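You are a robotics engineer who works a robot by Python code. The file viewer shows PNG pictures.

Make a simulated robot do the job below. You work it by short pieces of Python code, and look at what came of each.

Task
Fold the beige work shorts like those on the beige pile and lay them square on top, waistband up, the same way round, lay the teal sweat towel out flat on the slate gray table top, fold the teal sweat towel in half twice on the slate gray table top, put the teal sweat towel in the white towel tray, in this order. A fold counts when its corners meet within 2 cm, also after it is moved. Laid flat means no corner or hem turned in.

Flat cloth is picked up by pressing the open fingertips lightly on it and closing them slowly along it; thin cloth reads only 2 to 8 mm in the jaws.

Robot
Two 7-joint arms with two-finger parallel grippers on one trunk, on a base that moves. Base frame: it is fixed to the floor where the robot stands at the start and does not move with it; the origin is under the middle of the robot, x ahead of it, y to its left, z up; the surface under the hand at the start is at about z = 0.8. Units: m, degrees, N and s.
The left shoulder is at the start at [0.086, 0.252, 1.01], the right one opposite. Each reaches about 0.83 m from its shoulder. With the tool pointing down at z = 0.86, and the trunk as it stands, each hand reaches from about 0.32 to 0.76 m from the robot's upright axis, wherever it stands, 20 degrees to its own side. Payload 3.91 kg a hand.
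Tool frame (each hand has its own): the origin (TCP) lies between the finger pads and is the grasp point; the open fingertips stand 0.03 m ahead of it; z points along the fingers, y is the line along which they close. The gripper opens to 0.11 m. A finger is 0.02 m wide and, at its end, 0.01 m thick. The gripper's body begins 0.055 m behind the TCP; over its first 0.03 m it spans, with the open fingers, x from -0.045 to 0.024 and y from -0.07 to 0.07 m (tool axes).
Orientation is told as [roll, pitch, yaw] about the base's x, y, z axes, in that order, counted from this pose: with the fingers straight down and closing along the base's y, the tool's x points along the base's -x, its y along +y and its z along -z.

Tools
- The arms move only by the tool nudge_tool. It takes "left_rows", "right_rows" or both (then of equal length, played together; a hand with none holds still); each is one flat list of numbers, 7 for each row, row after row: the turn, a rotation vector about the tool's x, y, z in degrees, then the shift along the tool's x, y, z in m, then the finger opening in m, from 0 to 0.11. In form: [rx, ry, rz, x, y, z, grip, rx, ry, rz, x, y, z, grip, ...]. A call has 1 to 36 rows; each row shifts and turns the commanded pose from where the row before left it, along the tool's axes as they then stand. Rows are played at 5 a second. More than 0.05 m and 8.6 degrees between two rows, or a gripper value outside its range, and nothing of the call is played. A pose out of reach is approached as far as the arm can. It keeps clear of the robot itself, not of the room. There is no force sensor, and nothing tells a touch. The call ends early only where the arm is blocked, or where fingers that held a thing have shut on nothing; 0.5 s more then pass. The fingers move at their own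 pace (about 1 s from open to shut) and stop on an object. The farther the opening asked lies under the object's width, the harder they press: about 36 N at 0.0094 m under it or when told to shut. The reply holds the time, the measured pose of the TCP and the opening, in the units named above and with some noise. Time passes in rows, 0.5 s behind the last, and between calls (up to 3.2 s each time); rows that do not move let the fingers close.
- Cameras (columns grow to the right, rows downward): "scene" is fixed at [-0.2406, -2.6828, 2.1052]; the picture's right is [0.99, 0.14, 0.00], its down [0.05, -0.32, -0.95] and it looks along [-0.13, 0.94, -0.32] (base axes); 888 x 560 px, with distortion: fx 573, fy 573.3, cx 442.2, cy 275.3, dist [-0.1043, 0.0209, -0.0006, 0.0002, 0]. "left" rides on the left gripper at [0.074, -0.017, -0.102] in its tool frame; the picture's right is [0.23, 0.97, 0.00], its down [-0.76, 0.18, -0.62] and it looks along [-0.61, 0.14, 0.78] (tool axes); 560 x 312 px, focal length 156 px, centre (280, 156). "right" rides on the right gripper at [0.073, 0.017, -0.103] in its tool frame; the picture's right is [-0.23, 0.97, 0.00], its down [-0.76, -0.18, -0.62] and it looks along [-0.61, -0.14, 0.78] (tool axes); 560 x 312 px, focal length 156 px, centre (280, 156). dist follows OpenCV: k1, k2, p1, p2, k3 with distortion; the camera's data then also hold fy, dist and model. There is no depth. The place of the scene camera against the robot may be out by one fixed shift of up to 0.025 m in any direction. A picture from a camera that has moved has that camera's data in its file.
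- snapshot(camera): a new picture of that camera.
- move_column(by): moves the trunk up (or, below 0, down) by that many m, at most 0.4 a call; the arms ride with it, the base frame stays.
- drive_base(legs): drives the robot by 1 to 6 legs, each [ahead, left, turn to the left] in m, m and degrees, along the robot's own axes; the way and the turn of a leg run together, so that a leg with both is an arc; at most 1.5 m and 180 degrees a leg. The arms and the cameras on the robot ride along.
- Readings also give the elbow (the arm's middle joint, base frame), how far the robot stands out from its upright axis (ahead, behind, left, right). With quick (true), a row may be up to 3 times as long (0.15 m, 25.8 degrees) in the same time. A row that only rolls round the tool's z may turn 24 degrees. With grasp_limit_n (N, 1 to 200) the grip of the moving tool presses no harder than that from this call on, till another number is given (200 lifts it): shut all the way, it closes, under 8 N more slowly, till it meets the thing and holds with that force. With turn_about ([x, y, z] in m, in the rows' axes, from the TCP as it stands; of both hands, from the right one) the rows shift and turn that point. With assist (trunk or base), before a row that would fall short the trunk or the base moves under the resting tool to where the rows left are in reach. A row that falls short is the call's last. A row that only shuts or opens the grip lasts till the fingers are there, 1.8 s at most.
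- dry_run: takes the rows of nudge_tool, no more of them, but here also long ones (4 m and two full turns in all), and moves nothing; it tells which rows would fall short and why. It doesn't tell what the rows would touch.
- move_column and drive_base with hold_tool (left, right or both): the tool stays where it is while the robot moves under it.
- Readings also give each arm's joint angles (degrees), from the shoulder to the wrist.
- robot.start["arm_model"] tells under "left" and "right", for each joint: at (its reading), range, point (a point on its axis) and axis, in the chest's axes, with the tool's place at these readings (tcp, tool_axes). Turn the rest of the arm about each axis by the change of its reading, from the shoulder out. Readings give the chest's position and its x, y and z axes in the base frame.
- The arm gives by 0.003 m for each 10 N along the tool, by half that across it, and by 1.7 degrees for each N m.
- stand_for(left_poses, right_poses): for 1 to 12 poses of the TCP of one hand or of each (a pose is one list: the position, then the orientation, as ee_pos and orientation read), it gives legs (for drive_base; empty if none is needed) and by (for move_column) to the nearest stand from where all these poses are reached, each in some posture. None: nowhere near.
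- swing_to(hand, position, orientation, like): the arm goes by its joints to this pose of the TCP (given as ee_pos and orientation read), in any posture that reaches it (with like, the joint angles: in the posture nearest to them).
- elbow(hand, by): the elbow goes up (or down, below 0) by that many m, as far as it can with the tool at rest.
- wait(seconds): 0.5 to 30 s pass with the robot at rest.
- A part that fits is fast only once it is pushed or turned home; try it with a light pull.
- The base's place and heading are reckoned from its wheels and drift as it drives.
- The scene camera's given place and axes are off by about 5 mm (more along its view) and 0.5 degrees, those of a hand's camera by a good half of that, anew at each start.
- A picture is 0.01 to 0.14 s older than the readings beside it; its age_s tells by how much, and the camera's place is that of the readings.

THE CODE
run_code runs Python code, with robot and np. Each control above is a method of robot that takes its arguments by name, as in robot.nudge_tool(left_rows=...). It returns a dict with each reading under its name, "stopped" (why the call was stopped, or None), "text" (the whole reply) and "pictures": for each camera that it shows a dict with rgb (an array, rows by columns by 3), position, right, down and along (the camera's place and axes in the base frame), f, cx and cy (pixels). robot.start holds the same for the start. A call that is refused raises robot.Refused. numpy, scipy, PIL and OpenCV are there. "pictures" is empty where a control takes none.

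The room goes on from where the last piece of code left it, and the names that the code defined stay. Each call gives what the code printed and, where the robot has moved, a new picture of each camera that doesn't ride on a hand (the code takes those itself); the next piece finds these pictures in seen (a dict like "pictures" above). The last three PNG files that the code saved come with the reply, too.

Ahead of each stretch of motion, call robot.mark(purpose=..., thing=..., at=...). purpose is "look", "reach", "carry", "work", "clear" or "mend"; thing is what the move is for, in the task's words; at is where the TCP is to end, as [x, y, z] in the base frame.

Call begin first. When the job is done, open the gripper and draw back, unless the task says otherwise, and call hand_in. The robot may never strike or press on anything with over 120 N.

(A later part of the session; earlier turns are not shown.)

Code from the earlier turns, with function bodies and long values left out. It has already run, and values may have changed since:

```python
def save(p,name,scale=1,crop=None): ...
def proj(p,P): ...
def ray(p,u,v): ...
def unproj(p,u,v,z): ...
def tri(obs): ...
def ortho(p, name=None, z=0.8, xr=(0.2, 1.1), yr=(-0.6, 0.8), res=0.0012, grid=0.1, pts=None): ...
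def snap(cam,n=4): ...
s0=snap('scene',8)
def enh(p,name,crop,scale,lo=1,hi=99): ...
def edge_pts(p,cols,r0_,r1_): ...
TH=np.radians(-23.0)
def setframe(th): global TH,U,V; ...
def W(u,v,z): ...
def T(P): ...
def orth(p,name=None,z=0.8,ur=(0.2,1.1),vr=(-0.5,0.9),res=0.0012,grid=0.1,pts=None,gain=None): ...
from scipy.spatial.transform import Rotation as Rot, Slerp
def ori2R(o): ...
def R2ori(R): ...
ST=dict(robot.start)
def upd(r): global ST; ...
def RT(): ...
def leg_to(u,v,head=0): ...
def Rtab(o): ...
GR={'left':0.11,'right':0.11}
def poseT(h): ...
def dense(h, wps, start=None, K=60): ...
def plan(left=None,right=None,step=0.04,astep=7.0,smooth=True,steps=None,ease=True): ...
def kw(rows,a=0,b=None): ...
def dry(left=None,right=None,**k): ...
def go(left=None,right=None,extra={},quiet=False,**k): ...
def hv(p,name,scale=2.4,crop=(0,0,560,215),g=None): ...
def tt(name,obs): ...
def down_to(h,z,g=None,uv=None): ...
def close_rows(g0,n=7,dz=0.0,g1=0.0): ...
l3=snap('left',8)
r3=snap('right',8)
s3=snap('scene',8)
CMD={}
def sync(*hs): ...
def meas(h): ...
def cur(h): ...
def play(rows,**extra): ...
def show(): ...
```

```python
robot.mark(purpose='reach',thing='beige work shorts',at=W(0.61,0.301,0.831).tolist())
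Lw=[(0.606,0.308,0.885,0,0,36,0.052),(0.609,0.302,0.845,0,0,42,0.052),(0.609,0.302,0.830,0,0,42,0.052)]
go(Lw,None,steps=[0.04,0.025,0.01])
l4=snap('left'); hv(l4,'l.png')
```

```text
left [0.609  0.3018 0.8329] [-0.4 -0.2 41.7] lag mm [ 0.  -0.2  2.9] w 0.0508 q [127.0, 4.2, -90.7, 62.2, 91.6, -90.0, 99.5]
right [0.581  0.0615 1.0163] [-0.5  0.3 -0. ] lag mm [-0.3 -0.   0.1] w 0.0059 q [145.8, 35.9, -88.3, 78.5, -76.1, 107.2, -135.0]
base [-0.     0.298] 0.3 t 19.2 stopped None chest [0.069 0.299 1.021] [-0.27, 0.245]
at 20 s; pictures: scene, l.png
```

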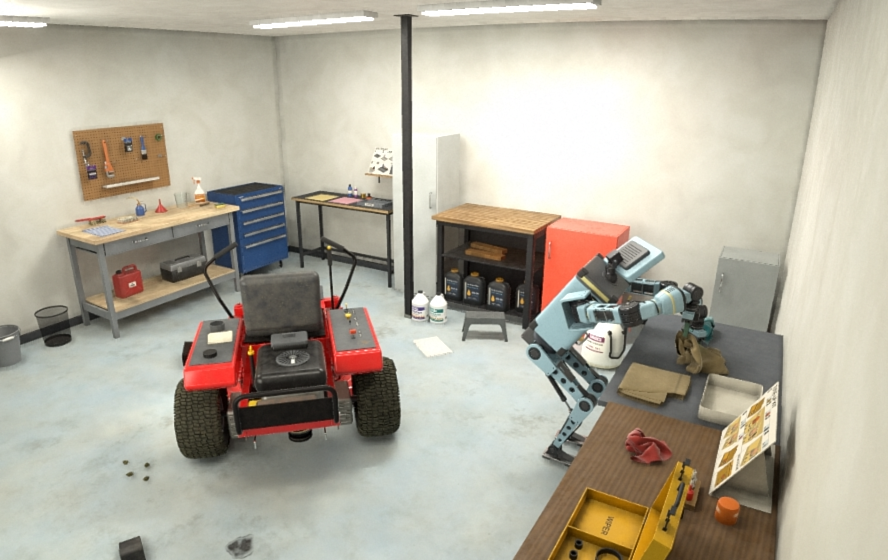

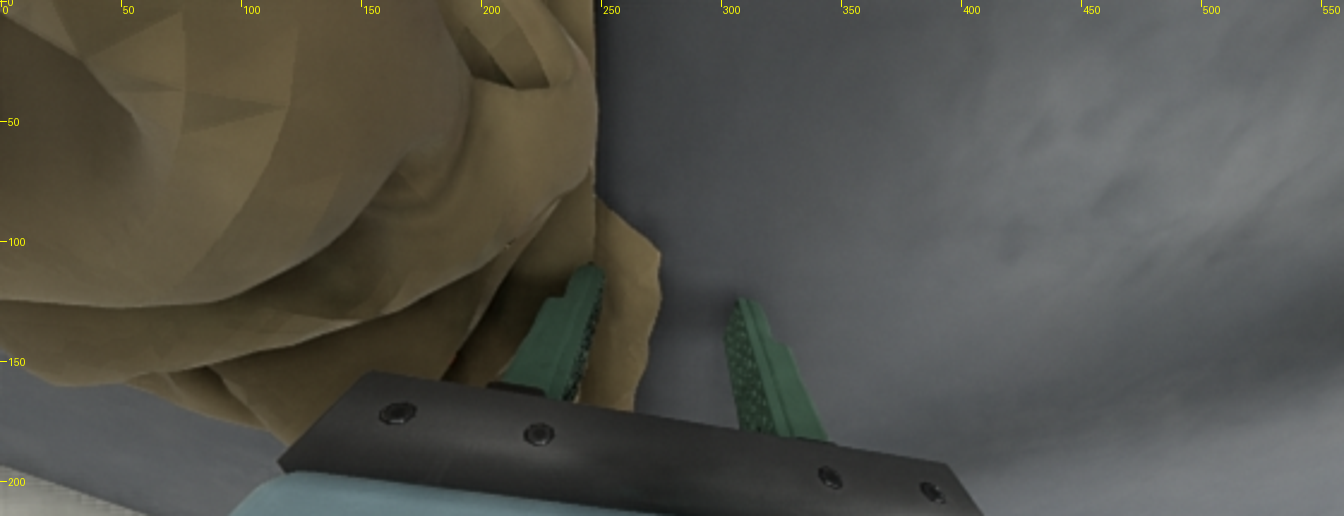

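```python
play({'left':close_rows(0.052,4,0.0)}); show()
l4=snap('left'); hv(l4,'l.png')
```

```text
left [0.6092 0.3018 0.8305] [ 0.   0.  41.9] lag mm [ 0.2 -0.2  0.5] w 0.0021 q [126.8, 3.9, -90.7, 61.7, 91.6, -90.2, 99.4]
right [0.5814 0.0614 1.016 ] [-0.5  0.4  0. ] lag mm [ 0.  -0.1 -0.2] w 0.0059 q [145.8, 35.9, -88.3, 78.5, -76.1, 107.2, -135.0]
base [-0.     0.298] 0.3 t 22.1 stopped None chest [0.069 0.299 1.021] [-0.27, 0.245]
at 22 s; pictures: scene, l.png
```

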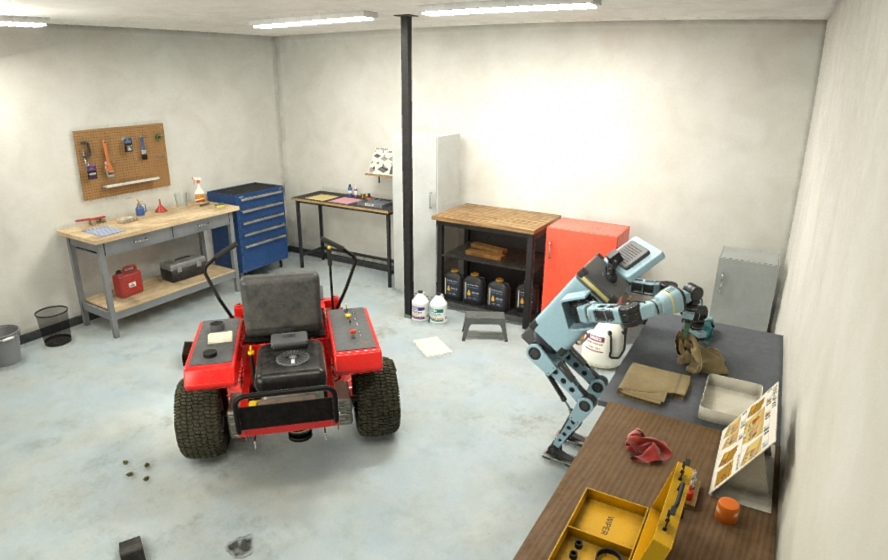

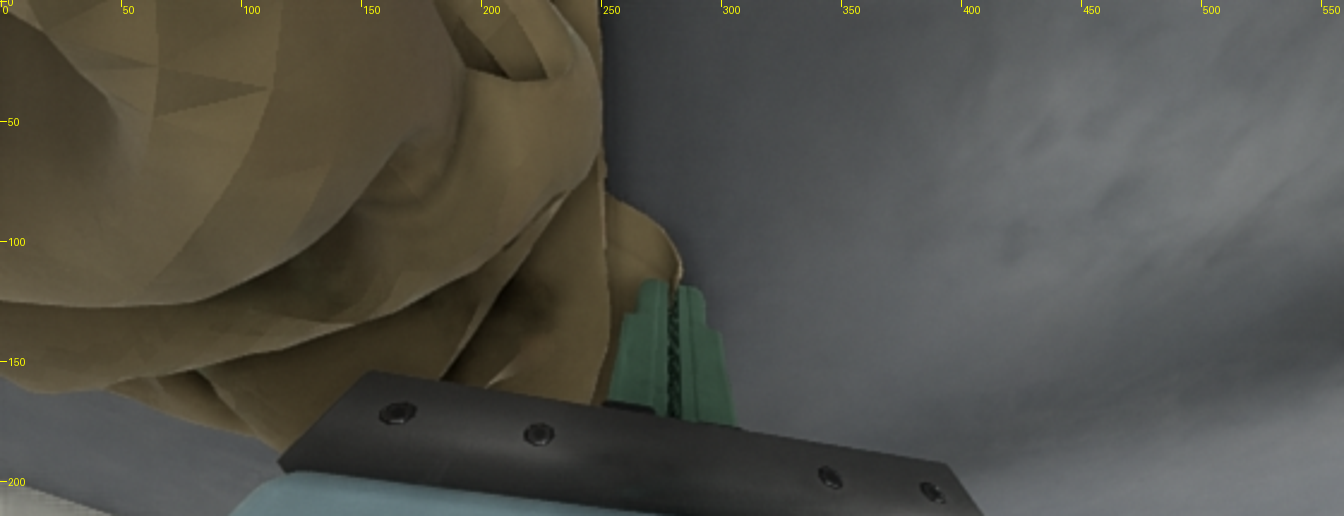

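```python
Lw=[(0.60,0.33,0.93,0,-3,30,0),(0.57,0.43,1.07,0,-12,10,0),(0.55,0.50,1.14,0,-20,0,0)]
Rw=[(0.575,0.07,1.04,0,-4,0,0),(0.56,0.08,1.10,0,-12,0,0),(0.55,0.08,1.14,0,-20,0,0)]
rows,_=plan(Lw,Rw,step=0.035); print(robot.dry_run(**kw(rows))['text'])
robot.mark(purpose='work',thing='beige work shorts',at=W(0.55,0.5,1.14).tolist())
play(rows); show()
def look(n=4,sc=(590,230,810,420),hs=('left','right'),k=5):
    global L,R_,Sx
    L=snap('left',n);R_=snap('right',n);Sx=snap('scene',n)
    hv(L,'l.png');hv(R_,'r.png');hv(Sx,'s.png',k,sc)
    return L,R_,Sx
l5,r5,s5=look()
```

```text
every row is in reach
left [0.5495 0.5007 1.1391] [ -0.2 -20.1   0.1] lag mm [-0.5  0.7 -0.9] w 0.0024 q [153.8, 34.8, -76.4, 86.9, 96.4, -108.5, 54.0]
right [0.55   0.0805 1.1403] [  0.  -20.    0.1] lag mm [-0.   0.5  0.3] w 0.0053 q [157.8, 37.7, -82.3, 87.2, -80.5, 105.7, -128.4]
base [-0.     0.298] 0.3 t 24.7 stopped None chest [0.069 0.299 1.022] [-0.27, 0.245]
at 27 s; pictures: scene, l.png, r.png, s.png
```

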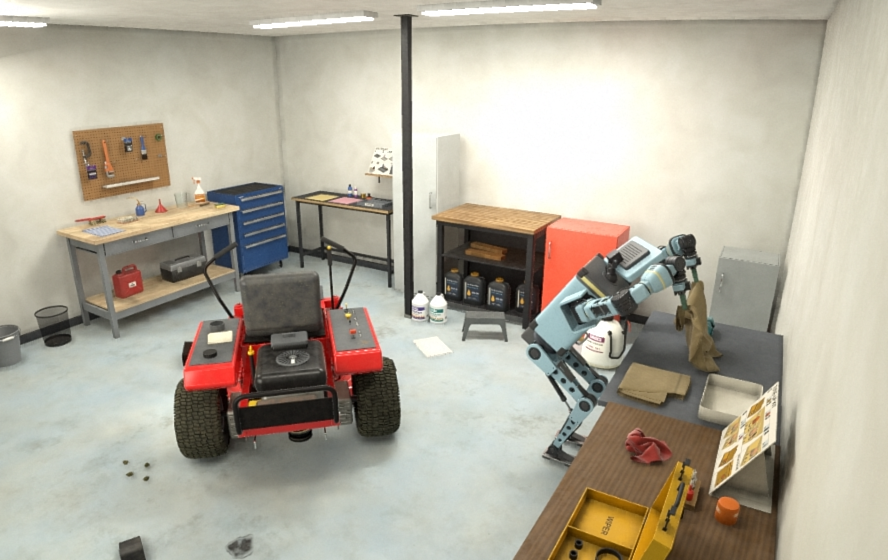

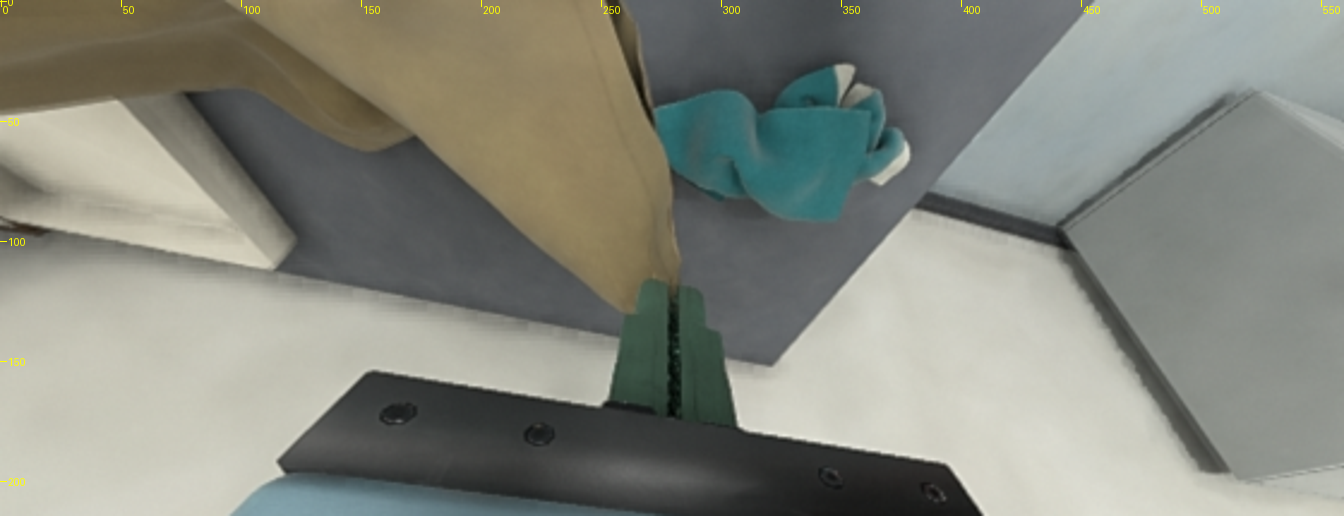

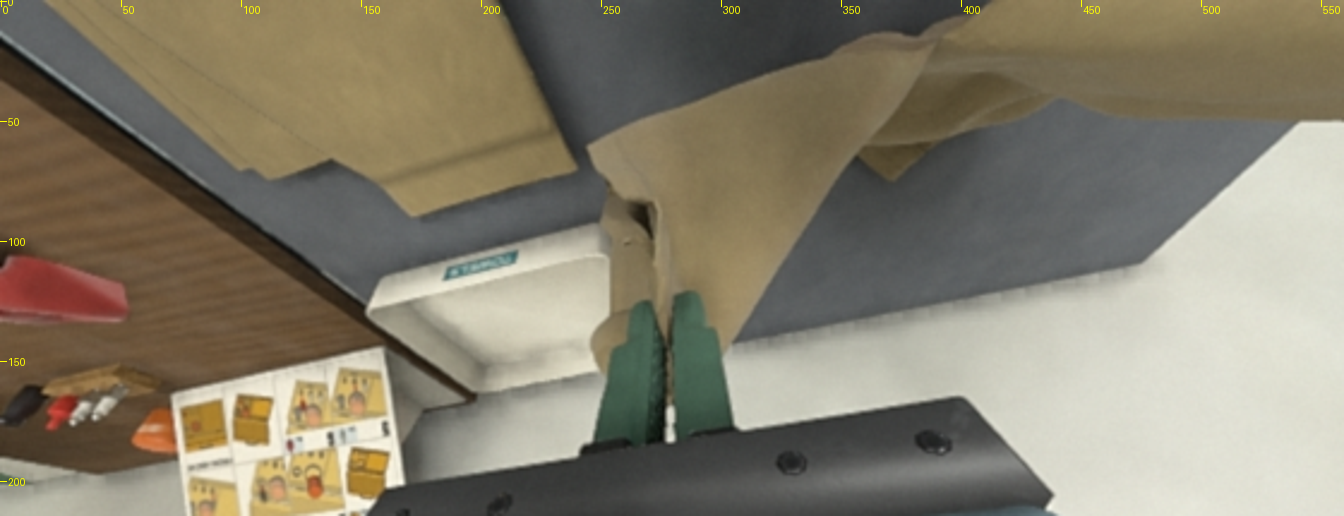

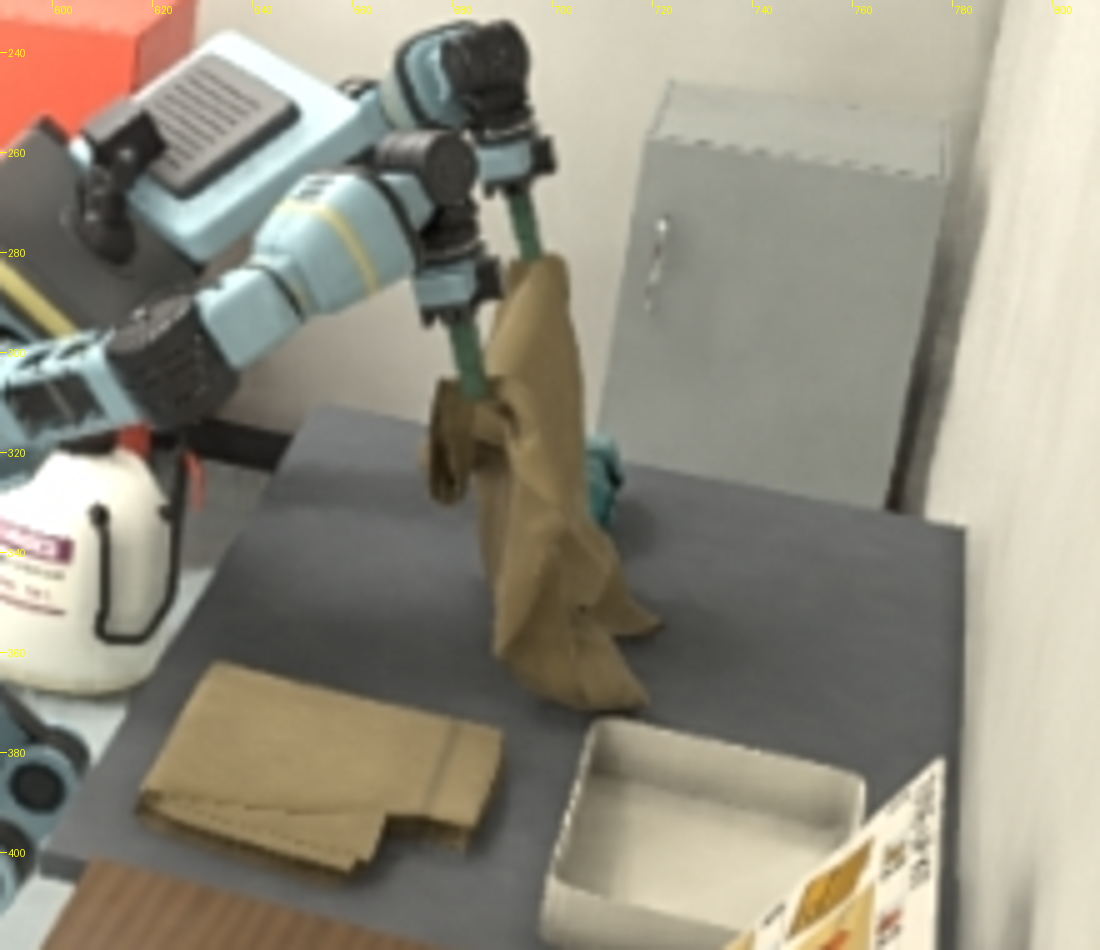

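```python
robot.mark(purpose='work',thing='beige work shorts',at=W(0.55,0.5,1.34).tolist())
r=upd(robot.move_column(by=0.2)); sync(); show()
l6,r6,s6=look(sc=(590,190,810,400))
```

```text
left [0.5516 0.5001 1.3376] [  0.  -20.   -0.1] lag mm [0. 0. 0.] w 0.0024 q [125.0, 27.2, -62.4, 75.4, 80.8, -115.1, 45.5]
right [0.5518 0.0797 1.3375] [ -0.3 -19.8   0.3] lag mm [0. 0. 0.] w 0.0053 q [130.3, 31.5, -71.9, 76.0, -92.3, 110.2, -135.5]
base [-0.     0.298] 0.3 t 29.7 stopped None chest [0.019 0.299 1.221] [-0.47, 0.045]
at 34 s; pictures: scene, l.png, r.png, s.png
```

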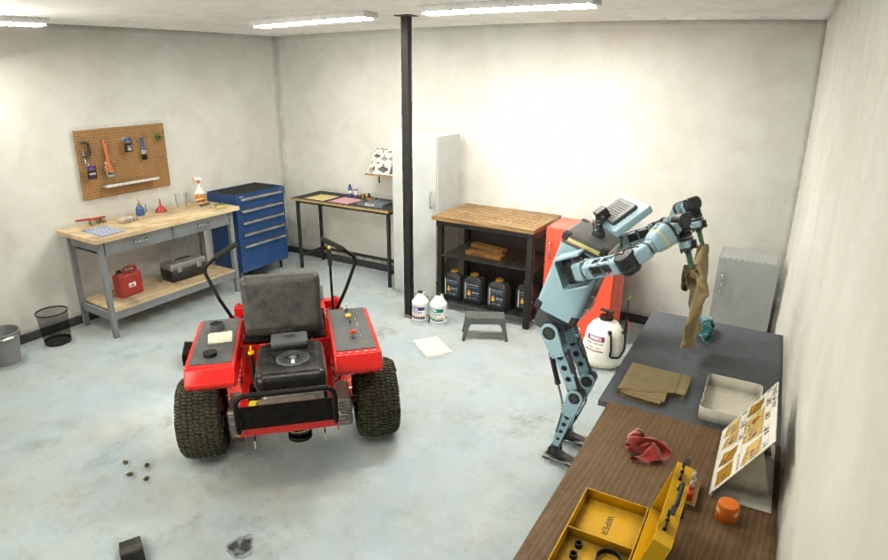

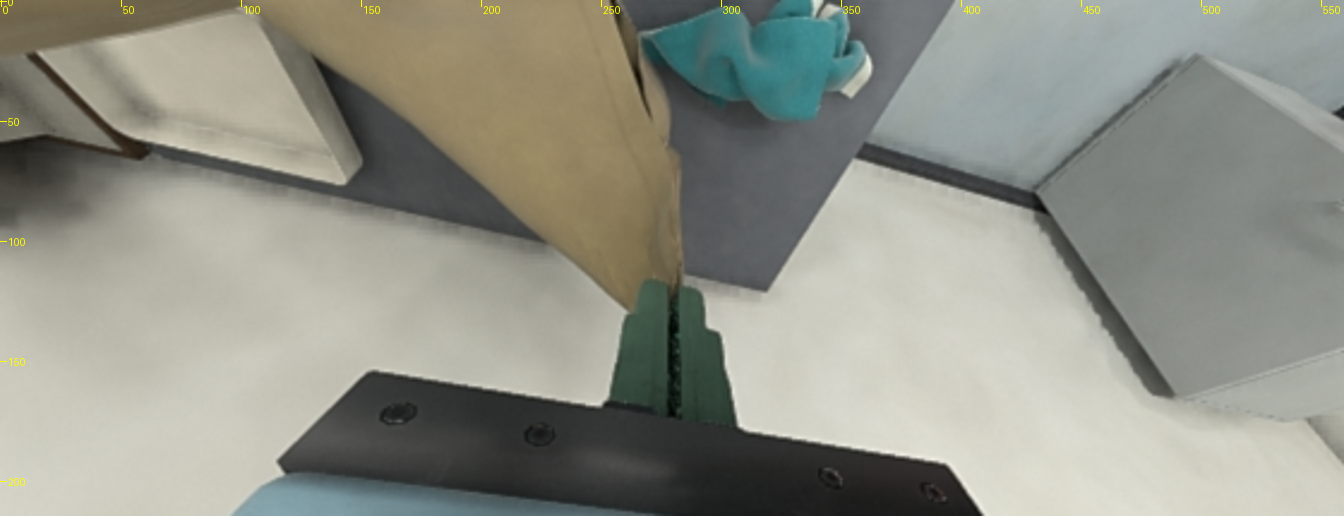

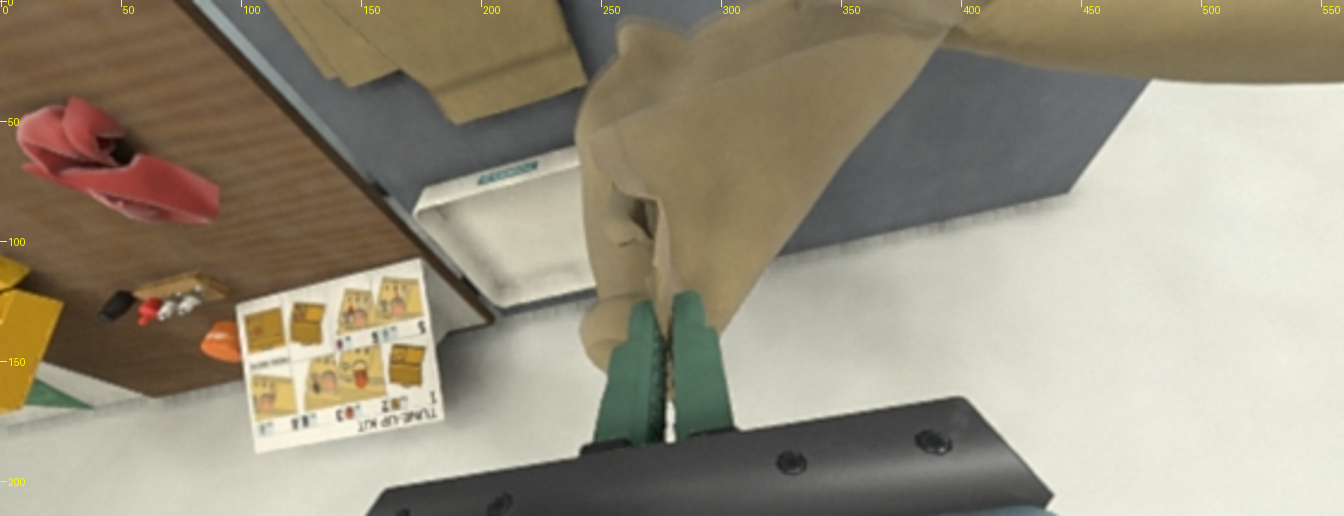

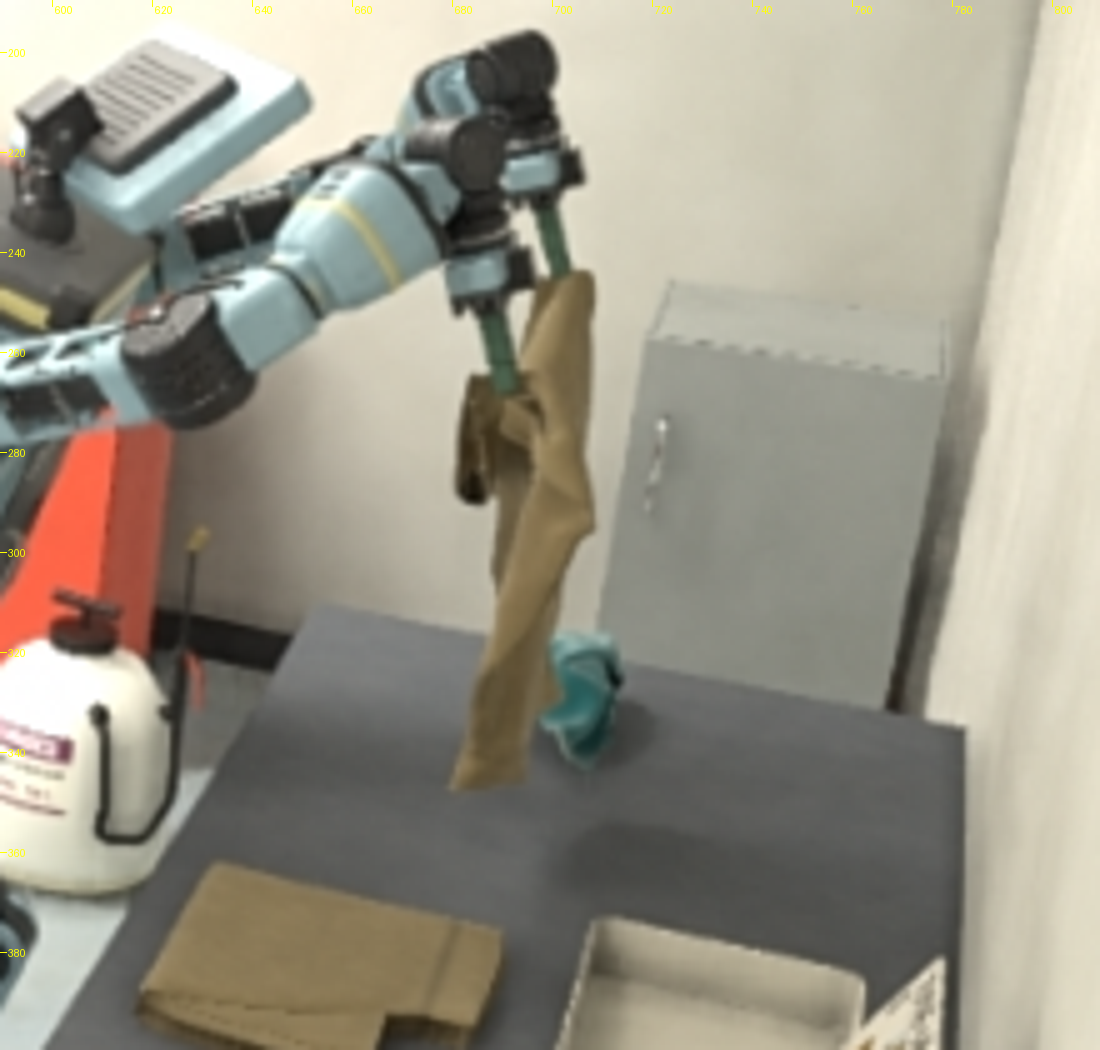

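```python
def onplane(p,px,py,axis,val):
    o,d=ray(p,px,py); o=T(o); d=T(d); return (o+d*(val-o[axis])/d[axis]).round(3)
for u_ in(0.52,0.54,0.56,0.58): print(u_,onplane(r6,395,12,0,u_),onplane(r6,480,34,0,u_),onplane(r6,559,34,0,u_),onplane(l6,110,10,0,u_),onplane(l6,0,22,0,u_),onplane(l6,170,52,0,u_))
for h in('left','right'):
    p,R=meas(h); print(h,proj(s6,p+R[:,2]*0.03))
for v_ in (0.0,0.1,0.3,0.5): print(v_,onplane(s6,680,347,1,v_),onplane(s6,694,345.5,1,v_),onplane(s6,708,295,1,v_))
l6=snap('left',8);r6=snap('right',8);s6=snap('scene',8)
hv(s6,'s.png',8,(655,235,770,375),g=(30,190)); hv(r6,'r.png',4,(225,0,560,165),g=(60,180)); hv(l6,'l.png',4,(0,0,320,150),g=(60,190))
```

```text
0.52 [0.52  0.198 1.235] [0.52  0.224 1.297] [0.52  0.252 1.315] [0.52  0.346 1.254] [0.52  0.314 1.303] [0.52  0.406 1.29 ]
0.54 [0.54  0.226 1.187] [0.54  0.259 1.266] [0.54  0.294 1.289] [0.54  0.31  1.213] [0.54  0.269 1.274] [0.54  0.386 1.258]
0.56 [0.56  0.254 1.14 ] [0.56  0.293 1.235] [0.56  0.336 1.263] [0.56  0.273 1.172] [0.56  0.225 1.246] [0.56  0.365 1.227]
0.58 [0.58  0.282 1.092] [0.58  0.328 1.205] [0.58  0.378 1.237] [0.58  0.237 1.131] [0.58  0.18  1.218] [0.58  0.345 1.195]
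left [705.97011449 248.16678929]
right [695.16155595 270.38445075]
0.0 [0.554 0.    0.959] [0.613 0.    0.981] [0.637 0.    1.231]
0.1 [0.545 0.1   0.915] [0.606 0.1   0.937] [0.631 0.1   1.197]
0.3 [0.526 0.3   0.826] [0.592 0.3   0.85 ] [0.619 0.3   1.129]
0.5 [0.507 0.5   0.737] [0.578 0.5   0.762] [0.607 0.5   1.061]
at 34 s; pictures: s.png, r.png, l.png
```

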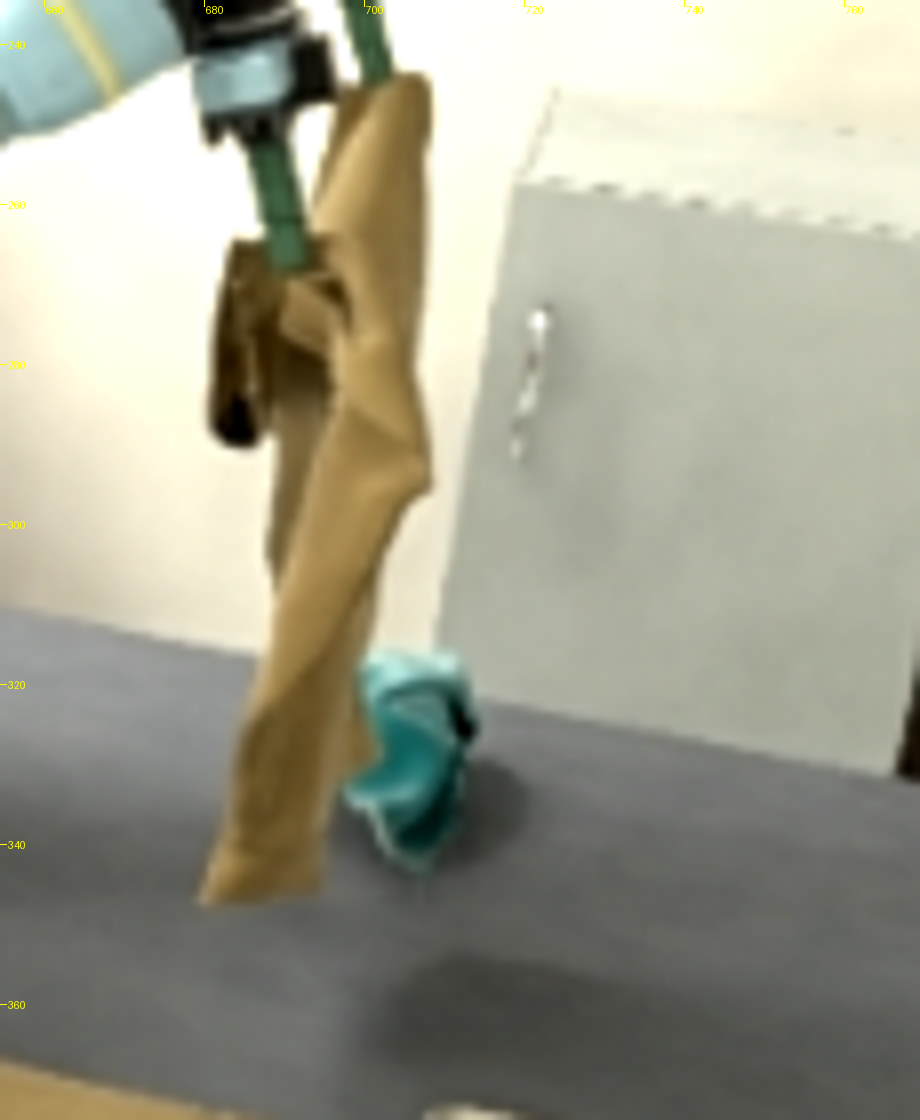

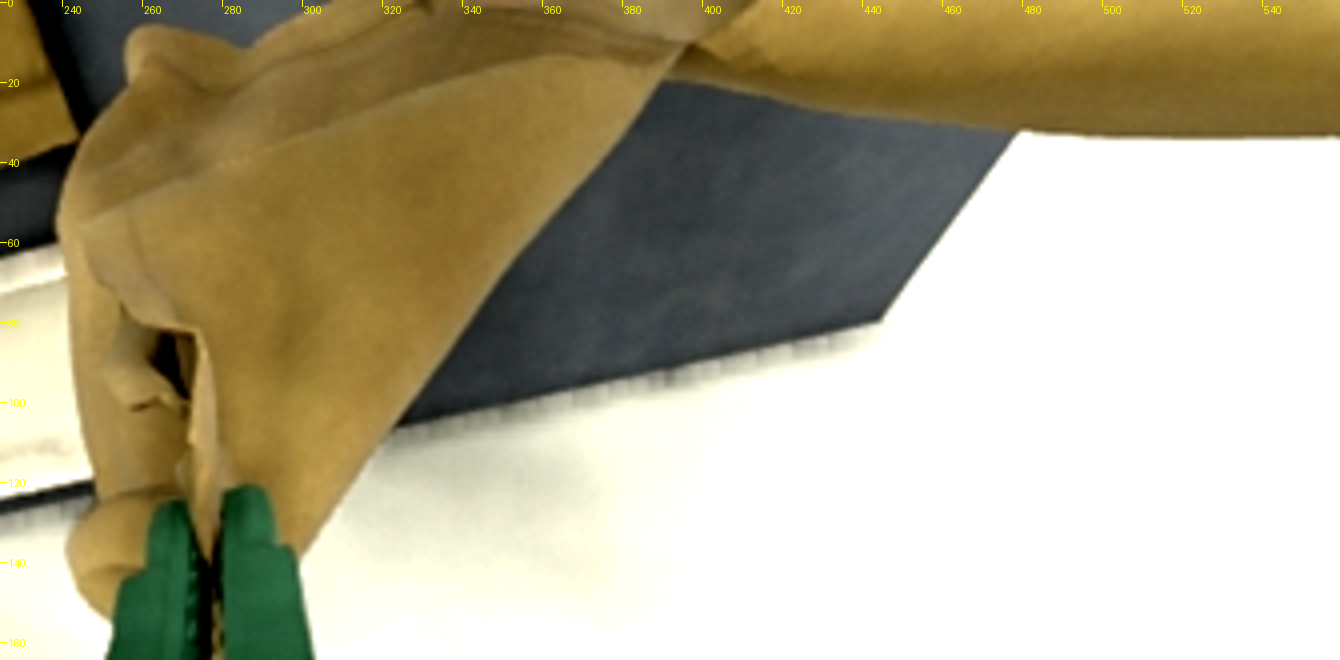

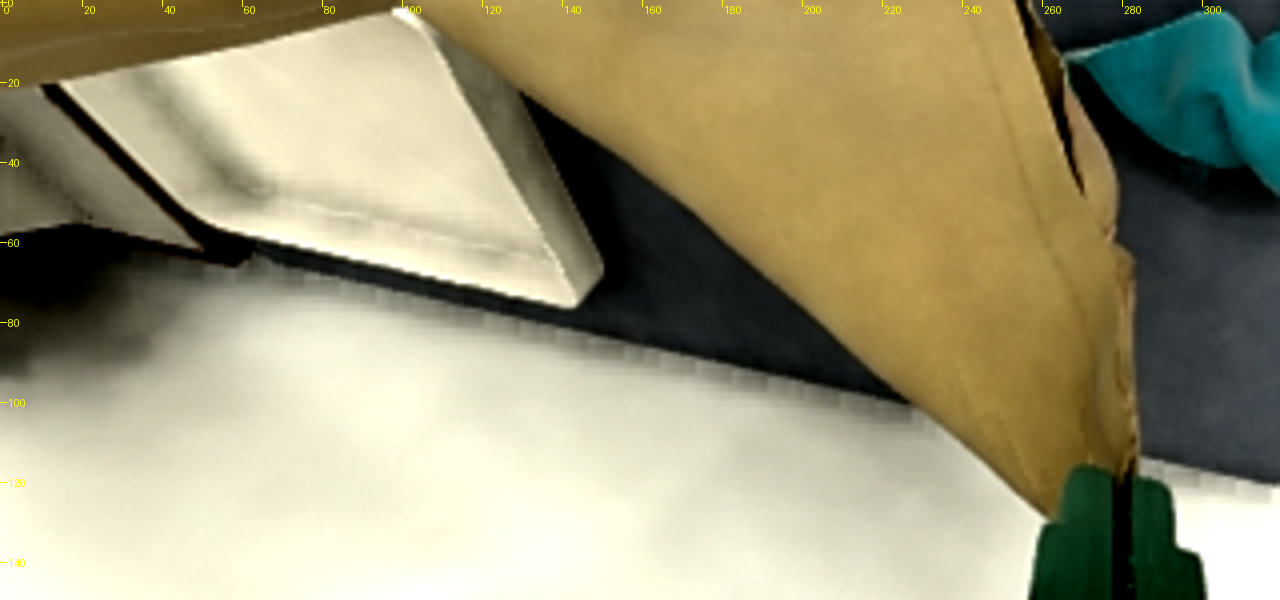

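```python
Lw=[(0.70,0.52,1.345,0,-40,0,0),(0.765,0.525,1.29,0,-48,0,0),(0.66,0.525,1.18,0,-30,0,0),(0.52,0.528,1.08,0,-12,-3,0),(0.40,0.53,1.0,0,0,-5,0)]
Rw=[(0.70,0.06,1.345,0,-40,0,0),(0.765,0.05,1.29,0,-48,0,0),(0.66,0.05,1.18,0,-30,2,0),(0.52,0.048,1.08,0,-12,5,0),(0.40,0.045,1.0,0,0,8,0)]
rows,_=plan(Lw,Rw,step=0.03); print(len(rows['left']),robot.dry_run(**kw(rows))['text'])
```

```text
24 every row is in reach
at 34 s; pictures: scene
```

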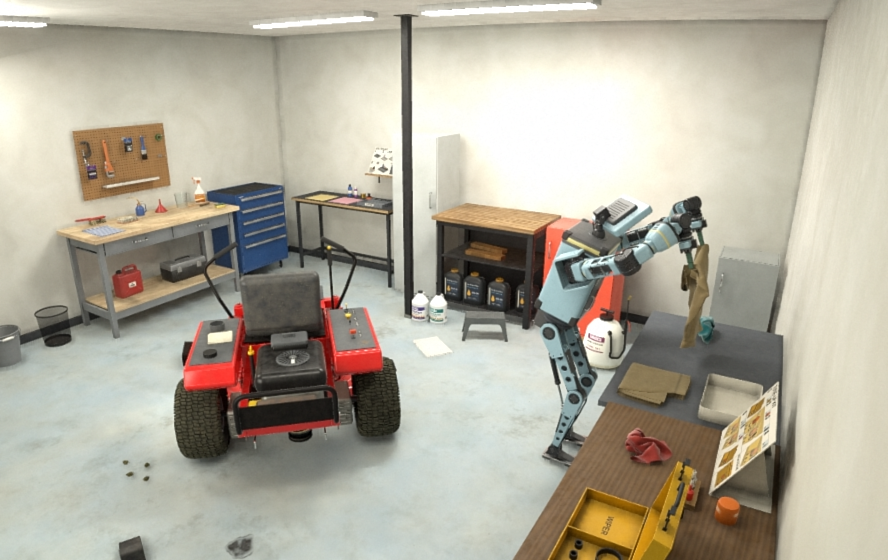

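```python
robot.mark(purpose='work',thing='beige work shorts',at=W(0.40,0.53,1.0).tolist())
play(rows); show()
l7,r7,s7=look(sc=(590,250,810,420))
```

```text
left [0.3984 0.5297 1.0017] [-0.1 -0.3 -5.1] lag mm [-1.6 -0.3  1.7] w 0.0021 q [96.3, 53.9, -81.0, 122.4, 84.2, -93.2, 62.6]
right [0.3993 0.0474 1.0027] [ 0.2 -0.4  7.7] lag mm [-0.7  2.4  2.7] w 0.0053 q [101.1, 57.9, -86.5, 122.7, -94.1, 89.9, -122.8]
base [-0.     0.298] 0.3 t 39.0 stopped None chest [0.019 0.298 1.22 ] [-0.47, 0.045]
at 40 s; pictures: scene, l.png, r.png, s.png
```

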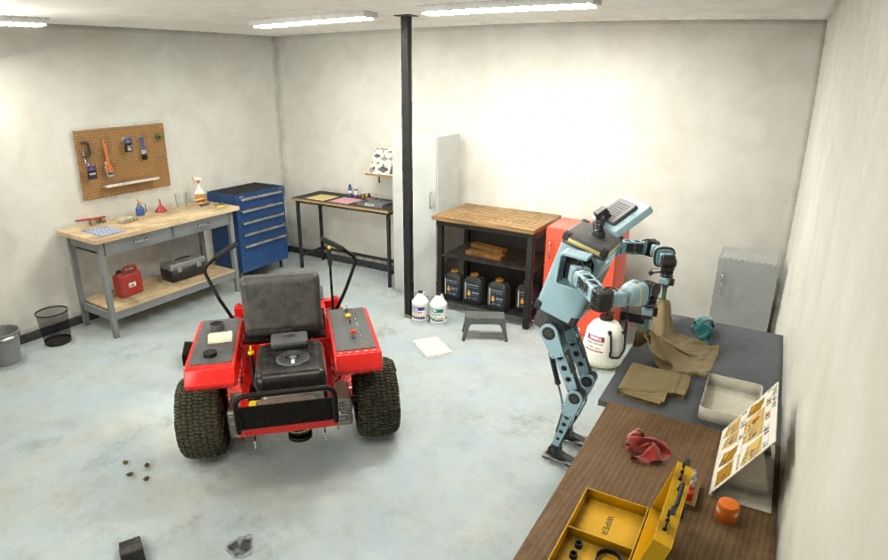

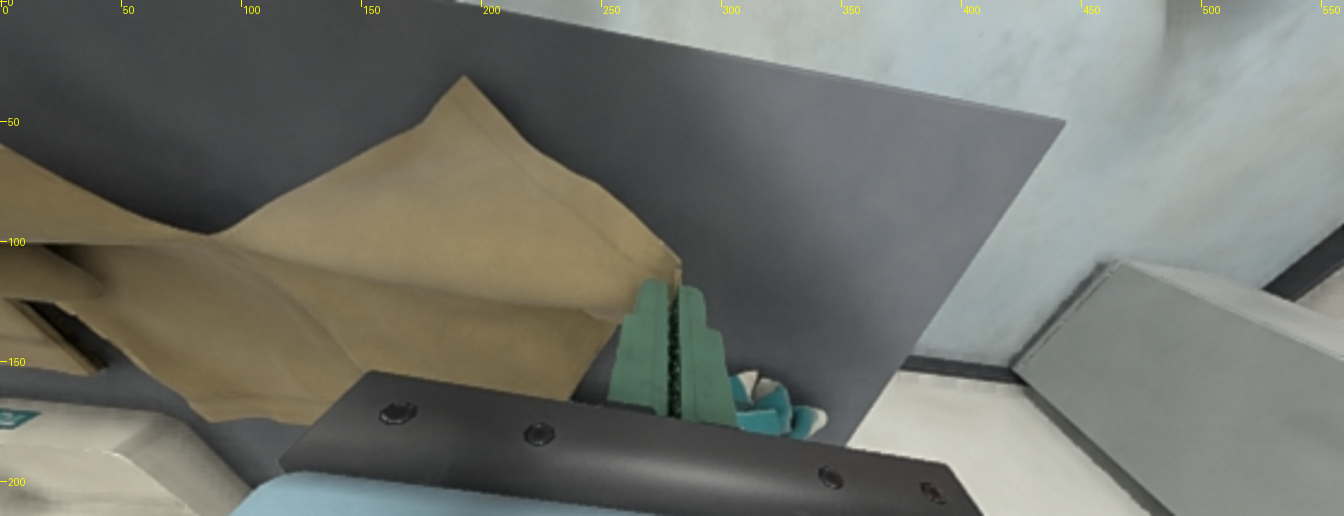

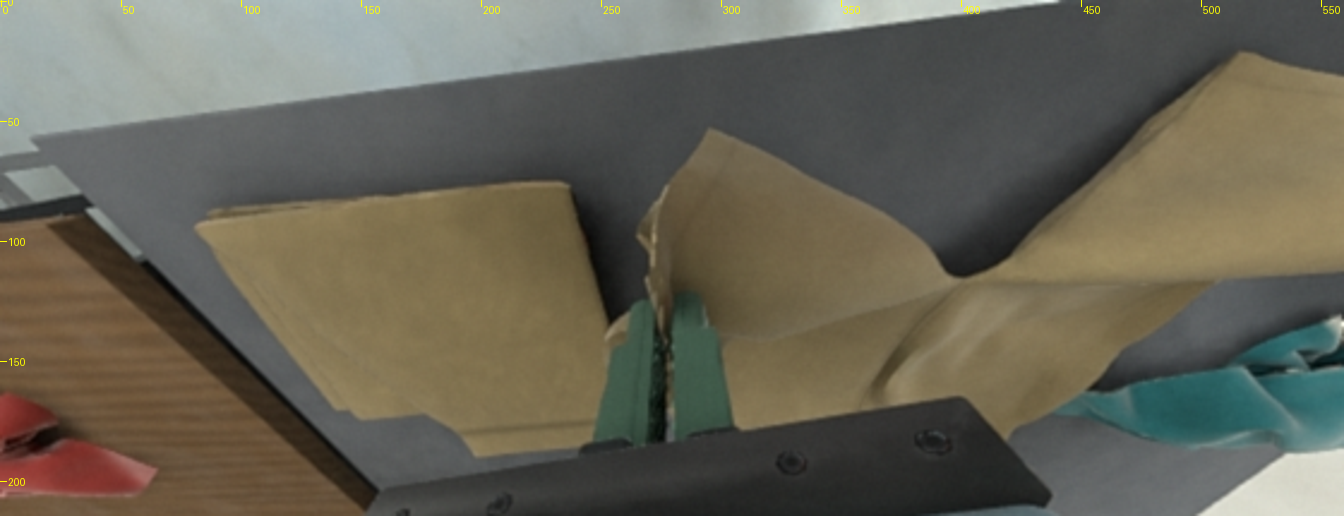

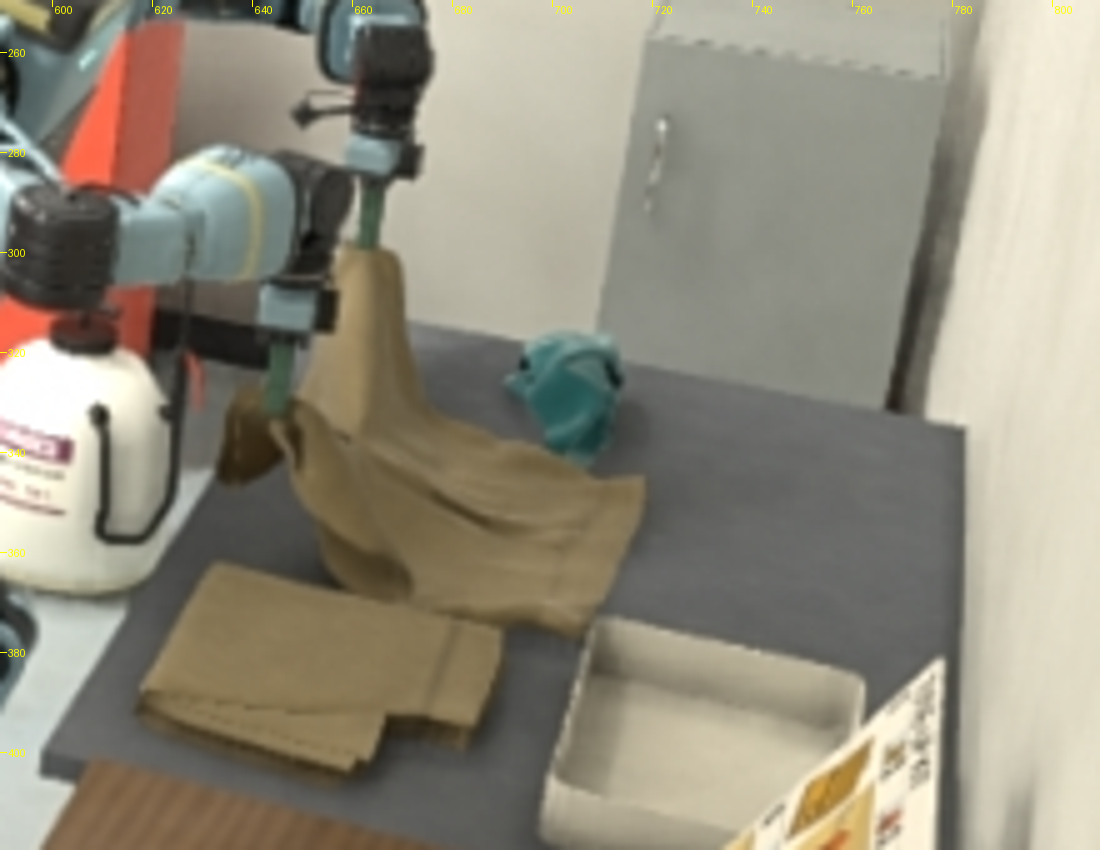

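```python
tt('left inner',[(l7,193,31),(r7,517,22)]);tt('crotch',[(l7,87,98),(r7,400,114)])
# scene offset calibration from fingertips and known points
def cal_scene():
    from scipy.optimize import least_squares
    P=[];q=[]
    for X,px in CALP: P.append(X);q.append(px)
    P=np.array(P);q=np.array(q)
    def mk(x):
        p={k:v for k,v in s0.items()}; Rr=Rot.from_rotvec(x[3:]).as_matrix()
        p['position']=s0['position']+x[:3]
        for k in('right','down','along'): p[k]=Rr@s0[k]
        return p
    def res(x): return np.r_[(proj(mk(x),P)-q).ravel(),x[:3]/0.02,x[3:]/0.009]
    s=least_squares(res,np.zeros(6)); print(s.x.round(4),res(s.x)[:-6].round(1)); p=mk(s.x)
    return {k:p[k] for k in('position','right','down','along')}
def tip(h): p,R=meas(h); return p+R[:,2]*0.03
s7=snap('scene',8); hv(s7,'s.png',10,(620,290,740,390),g=(30,190))
print(proj(s7,tip('left')),proj(s7,tip('right')))
for X in[(1.015,0.777,0.799),(0.305,-0.385,0.799),(0.639,-0.0175,0.825),(0.642,-0.2076,0.825),(0.372,-0.022,0.825)]: print(proj(s7,W(*X)))
```

```text
left inner [0.3436 0.3915 0.8114] [0.0034, 0.0034]
crotch [0.4449 0.2368 0.8642] [0.0026, 0.0026]
[666.45236286 301.89830787] [648.68504743 333.77348571]
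[782.95538979 336.86584167]
[600.74269404 402.24100218]
[694.11577569 378.74445144]
[688.62948754 397.72699356]
[636.05476118 366.05831773]
at 40 s; pictures: s.png
```

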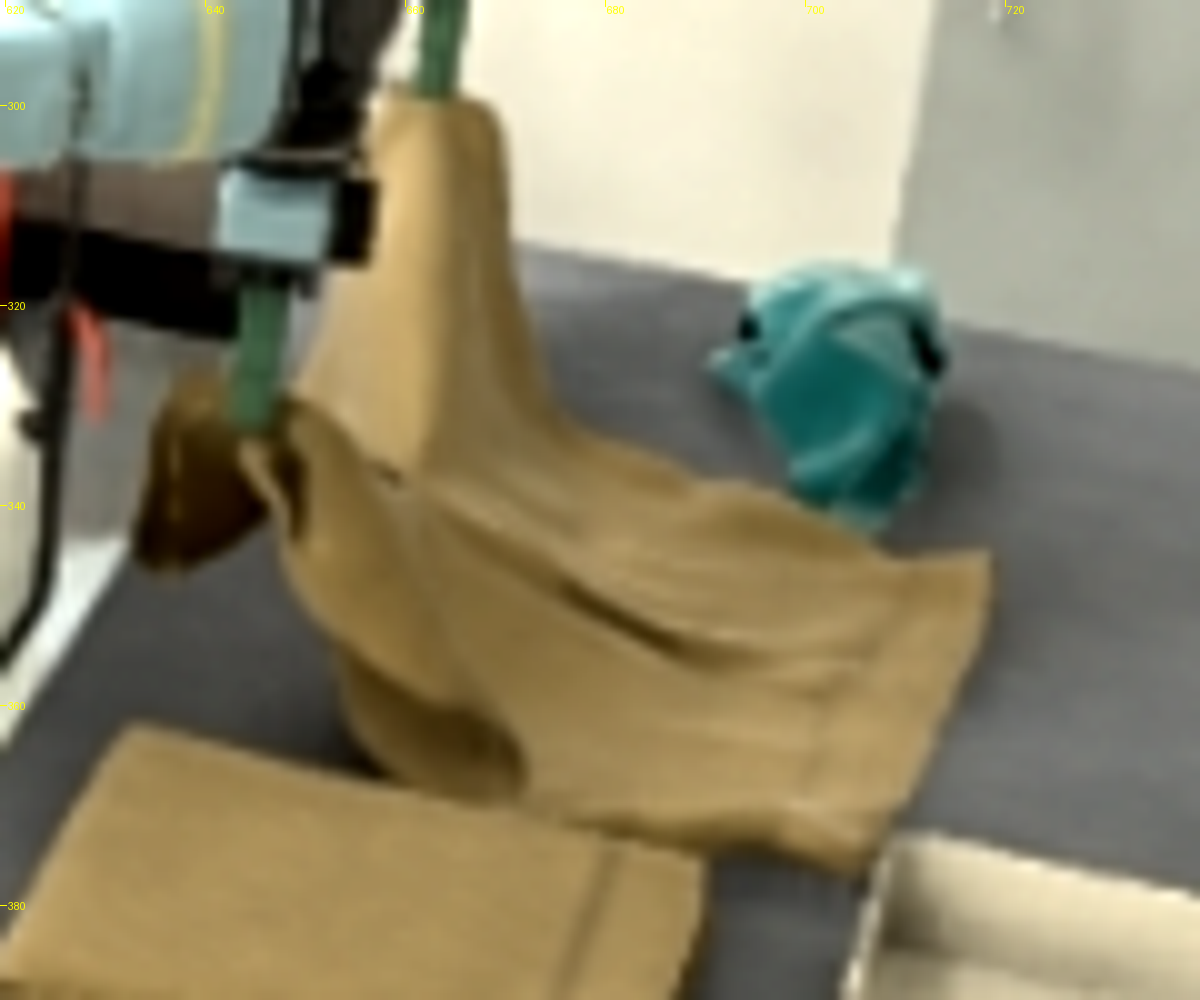

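```python
CALP=[(tip('right'),(645,332.3)),(W(0.305,-0.385,0.799),(598,400)),(W(0.639,-0.0175,0.825),(690,375.3)),(W(0.642,-0.2076,0.825),(684.3,395)),(W(0.372,-0.022,0.825),(633,362)),(W(1.015,0.777,0.799),(782.3,335))]
SC=cal_scene()
_snap=snap
def snap(cam,n=4):
    p=_snap(cam,n)
    if cam=='scene': p.update(SC)
    return p
s7.update(SC)
print('waist corners',T(unproj(s7,718.3,344.7,0.803)),T(unproj(s7,705,376.5,0.803)))
Lw=[(0.36,0.52,0.93,0,0,-5,0),(0.325,0.51,0.85,0,0,-5,0)]
Rw=[(0.36,0.055,0.93,0,0,8,0),(0.325,0.06,0.865,0,0,8,0)]
rows,_=plan(Lw,Rw,step=0.025); print(len(rows['left']),robot.dry_run(**kw(rows))['text'])
robot.mark(purpose='work',thing='beige work shorts',at=W(0.325,0.51,0.85).tolist())
play(rows); show()
l8,r8,s8=look(sc=(590,280,770,420),k=6)
```

```text
[ 0.0226 -0.0036 -0.0021 -0.0033 -0.0004  0.0034] [ 0.7 -1.1 -0.9 -0.7  0.9  0.8  0.7  0.   0.   1.4 -1.5 -0.4]
waist corners [0.71423218 0.45580137 0.803     ] [0.69590092 0.05504381 0.803     ]
7 every row is in reach
left [0.3236 0.5093 0.852 ] [ 0.  -0.3 -5. ] lag mm [-1.4 -0.7  2. ] w 0.0021 q [79.7, 52.7, -94.0, 127.7, 60.2, -80.3, 73.0]
right [0.3244 0.0627 0.8669] [ 0.2 -0.3  8. ] lag mm [-0.6  2.7  1.9] w 0.0053 q [83.8, 58.2, -96.1, 129.9, -116.9, 78.1, -112.7]
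base [-0.     0.298] 0.3 t 42.0 stopped None chest [0.018 0.299 1.22 ] [-0.47, 0.045]
at 42 s; pictures: scene, l.png, r.png, s.png
```

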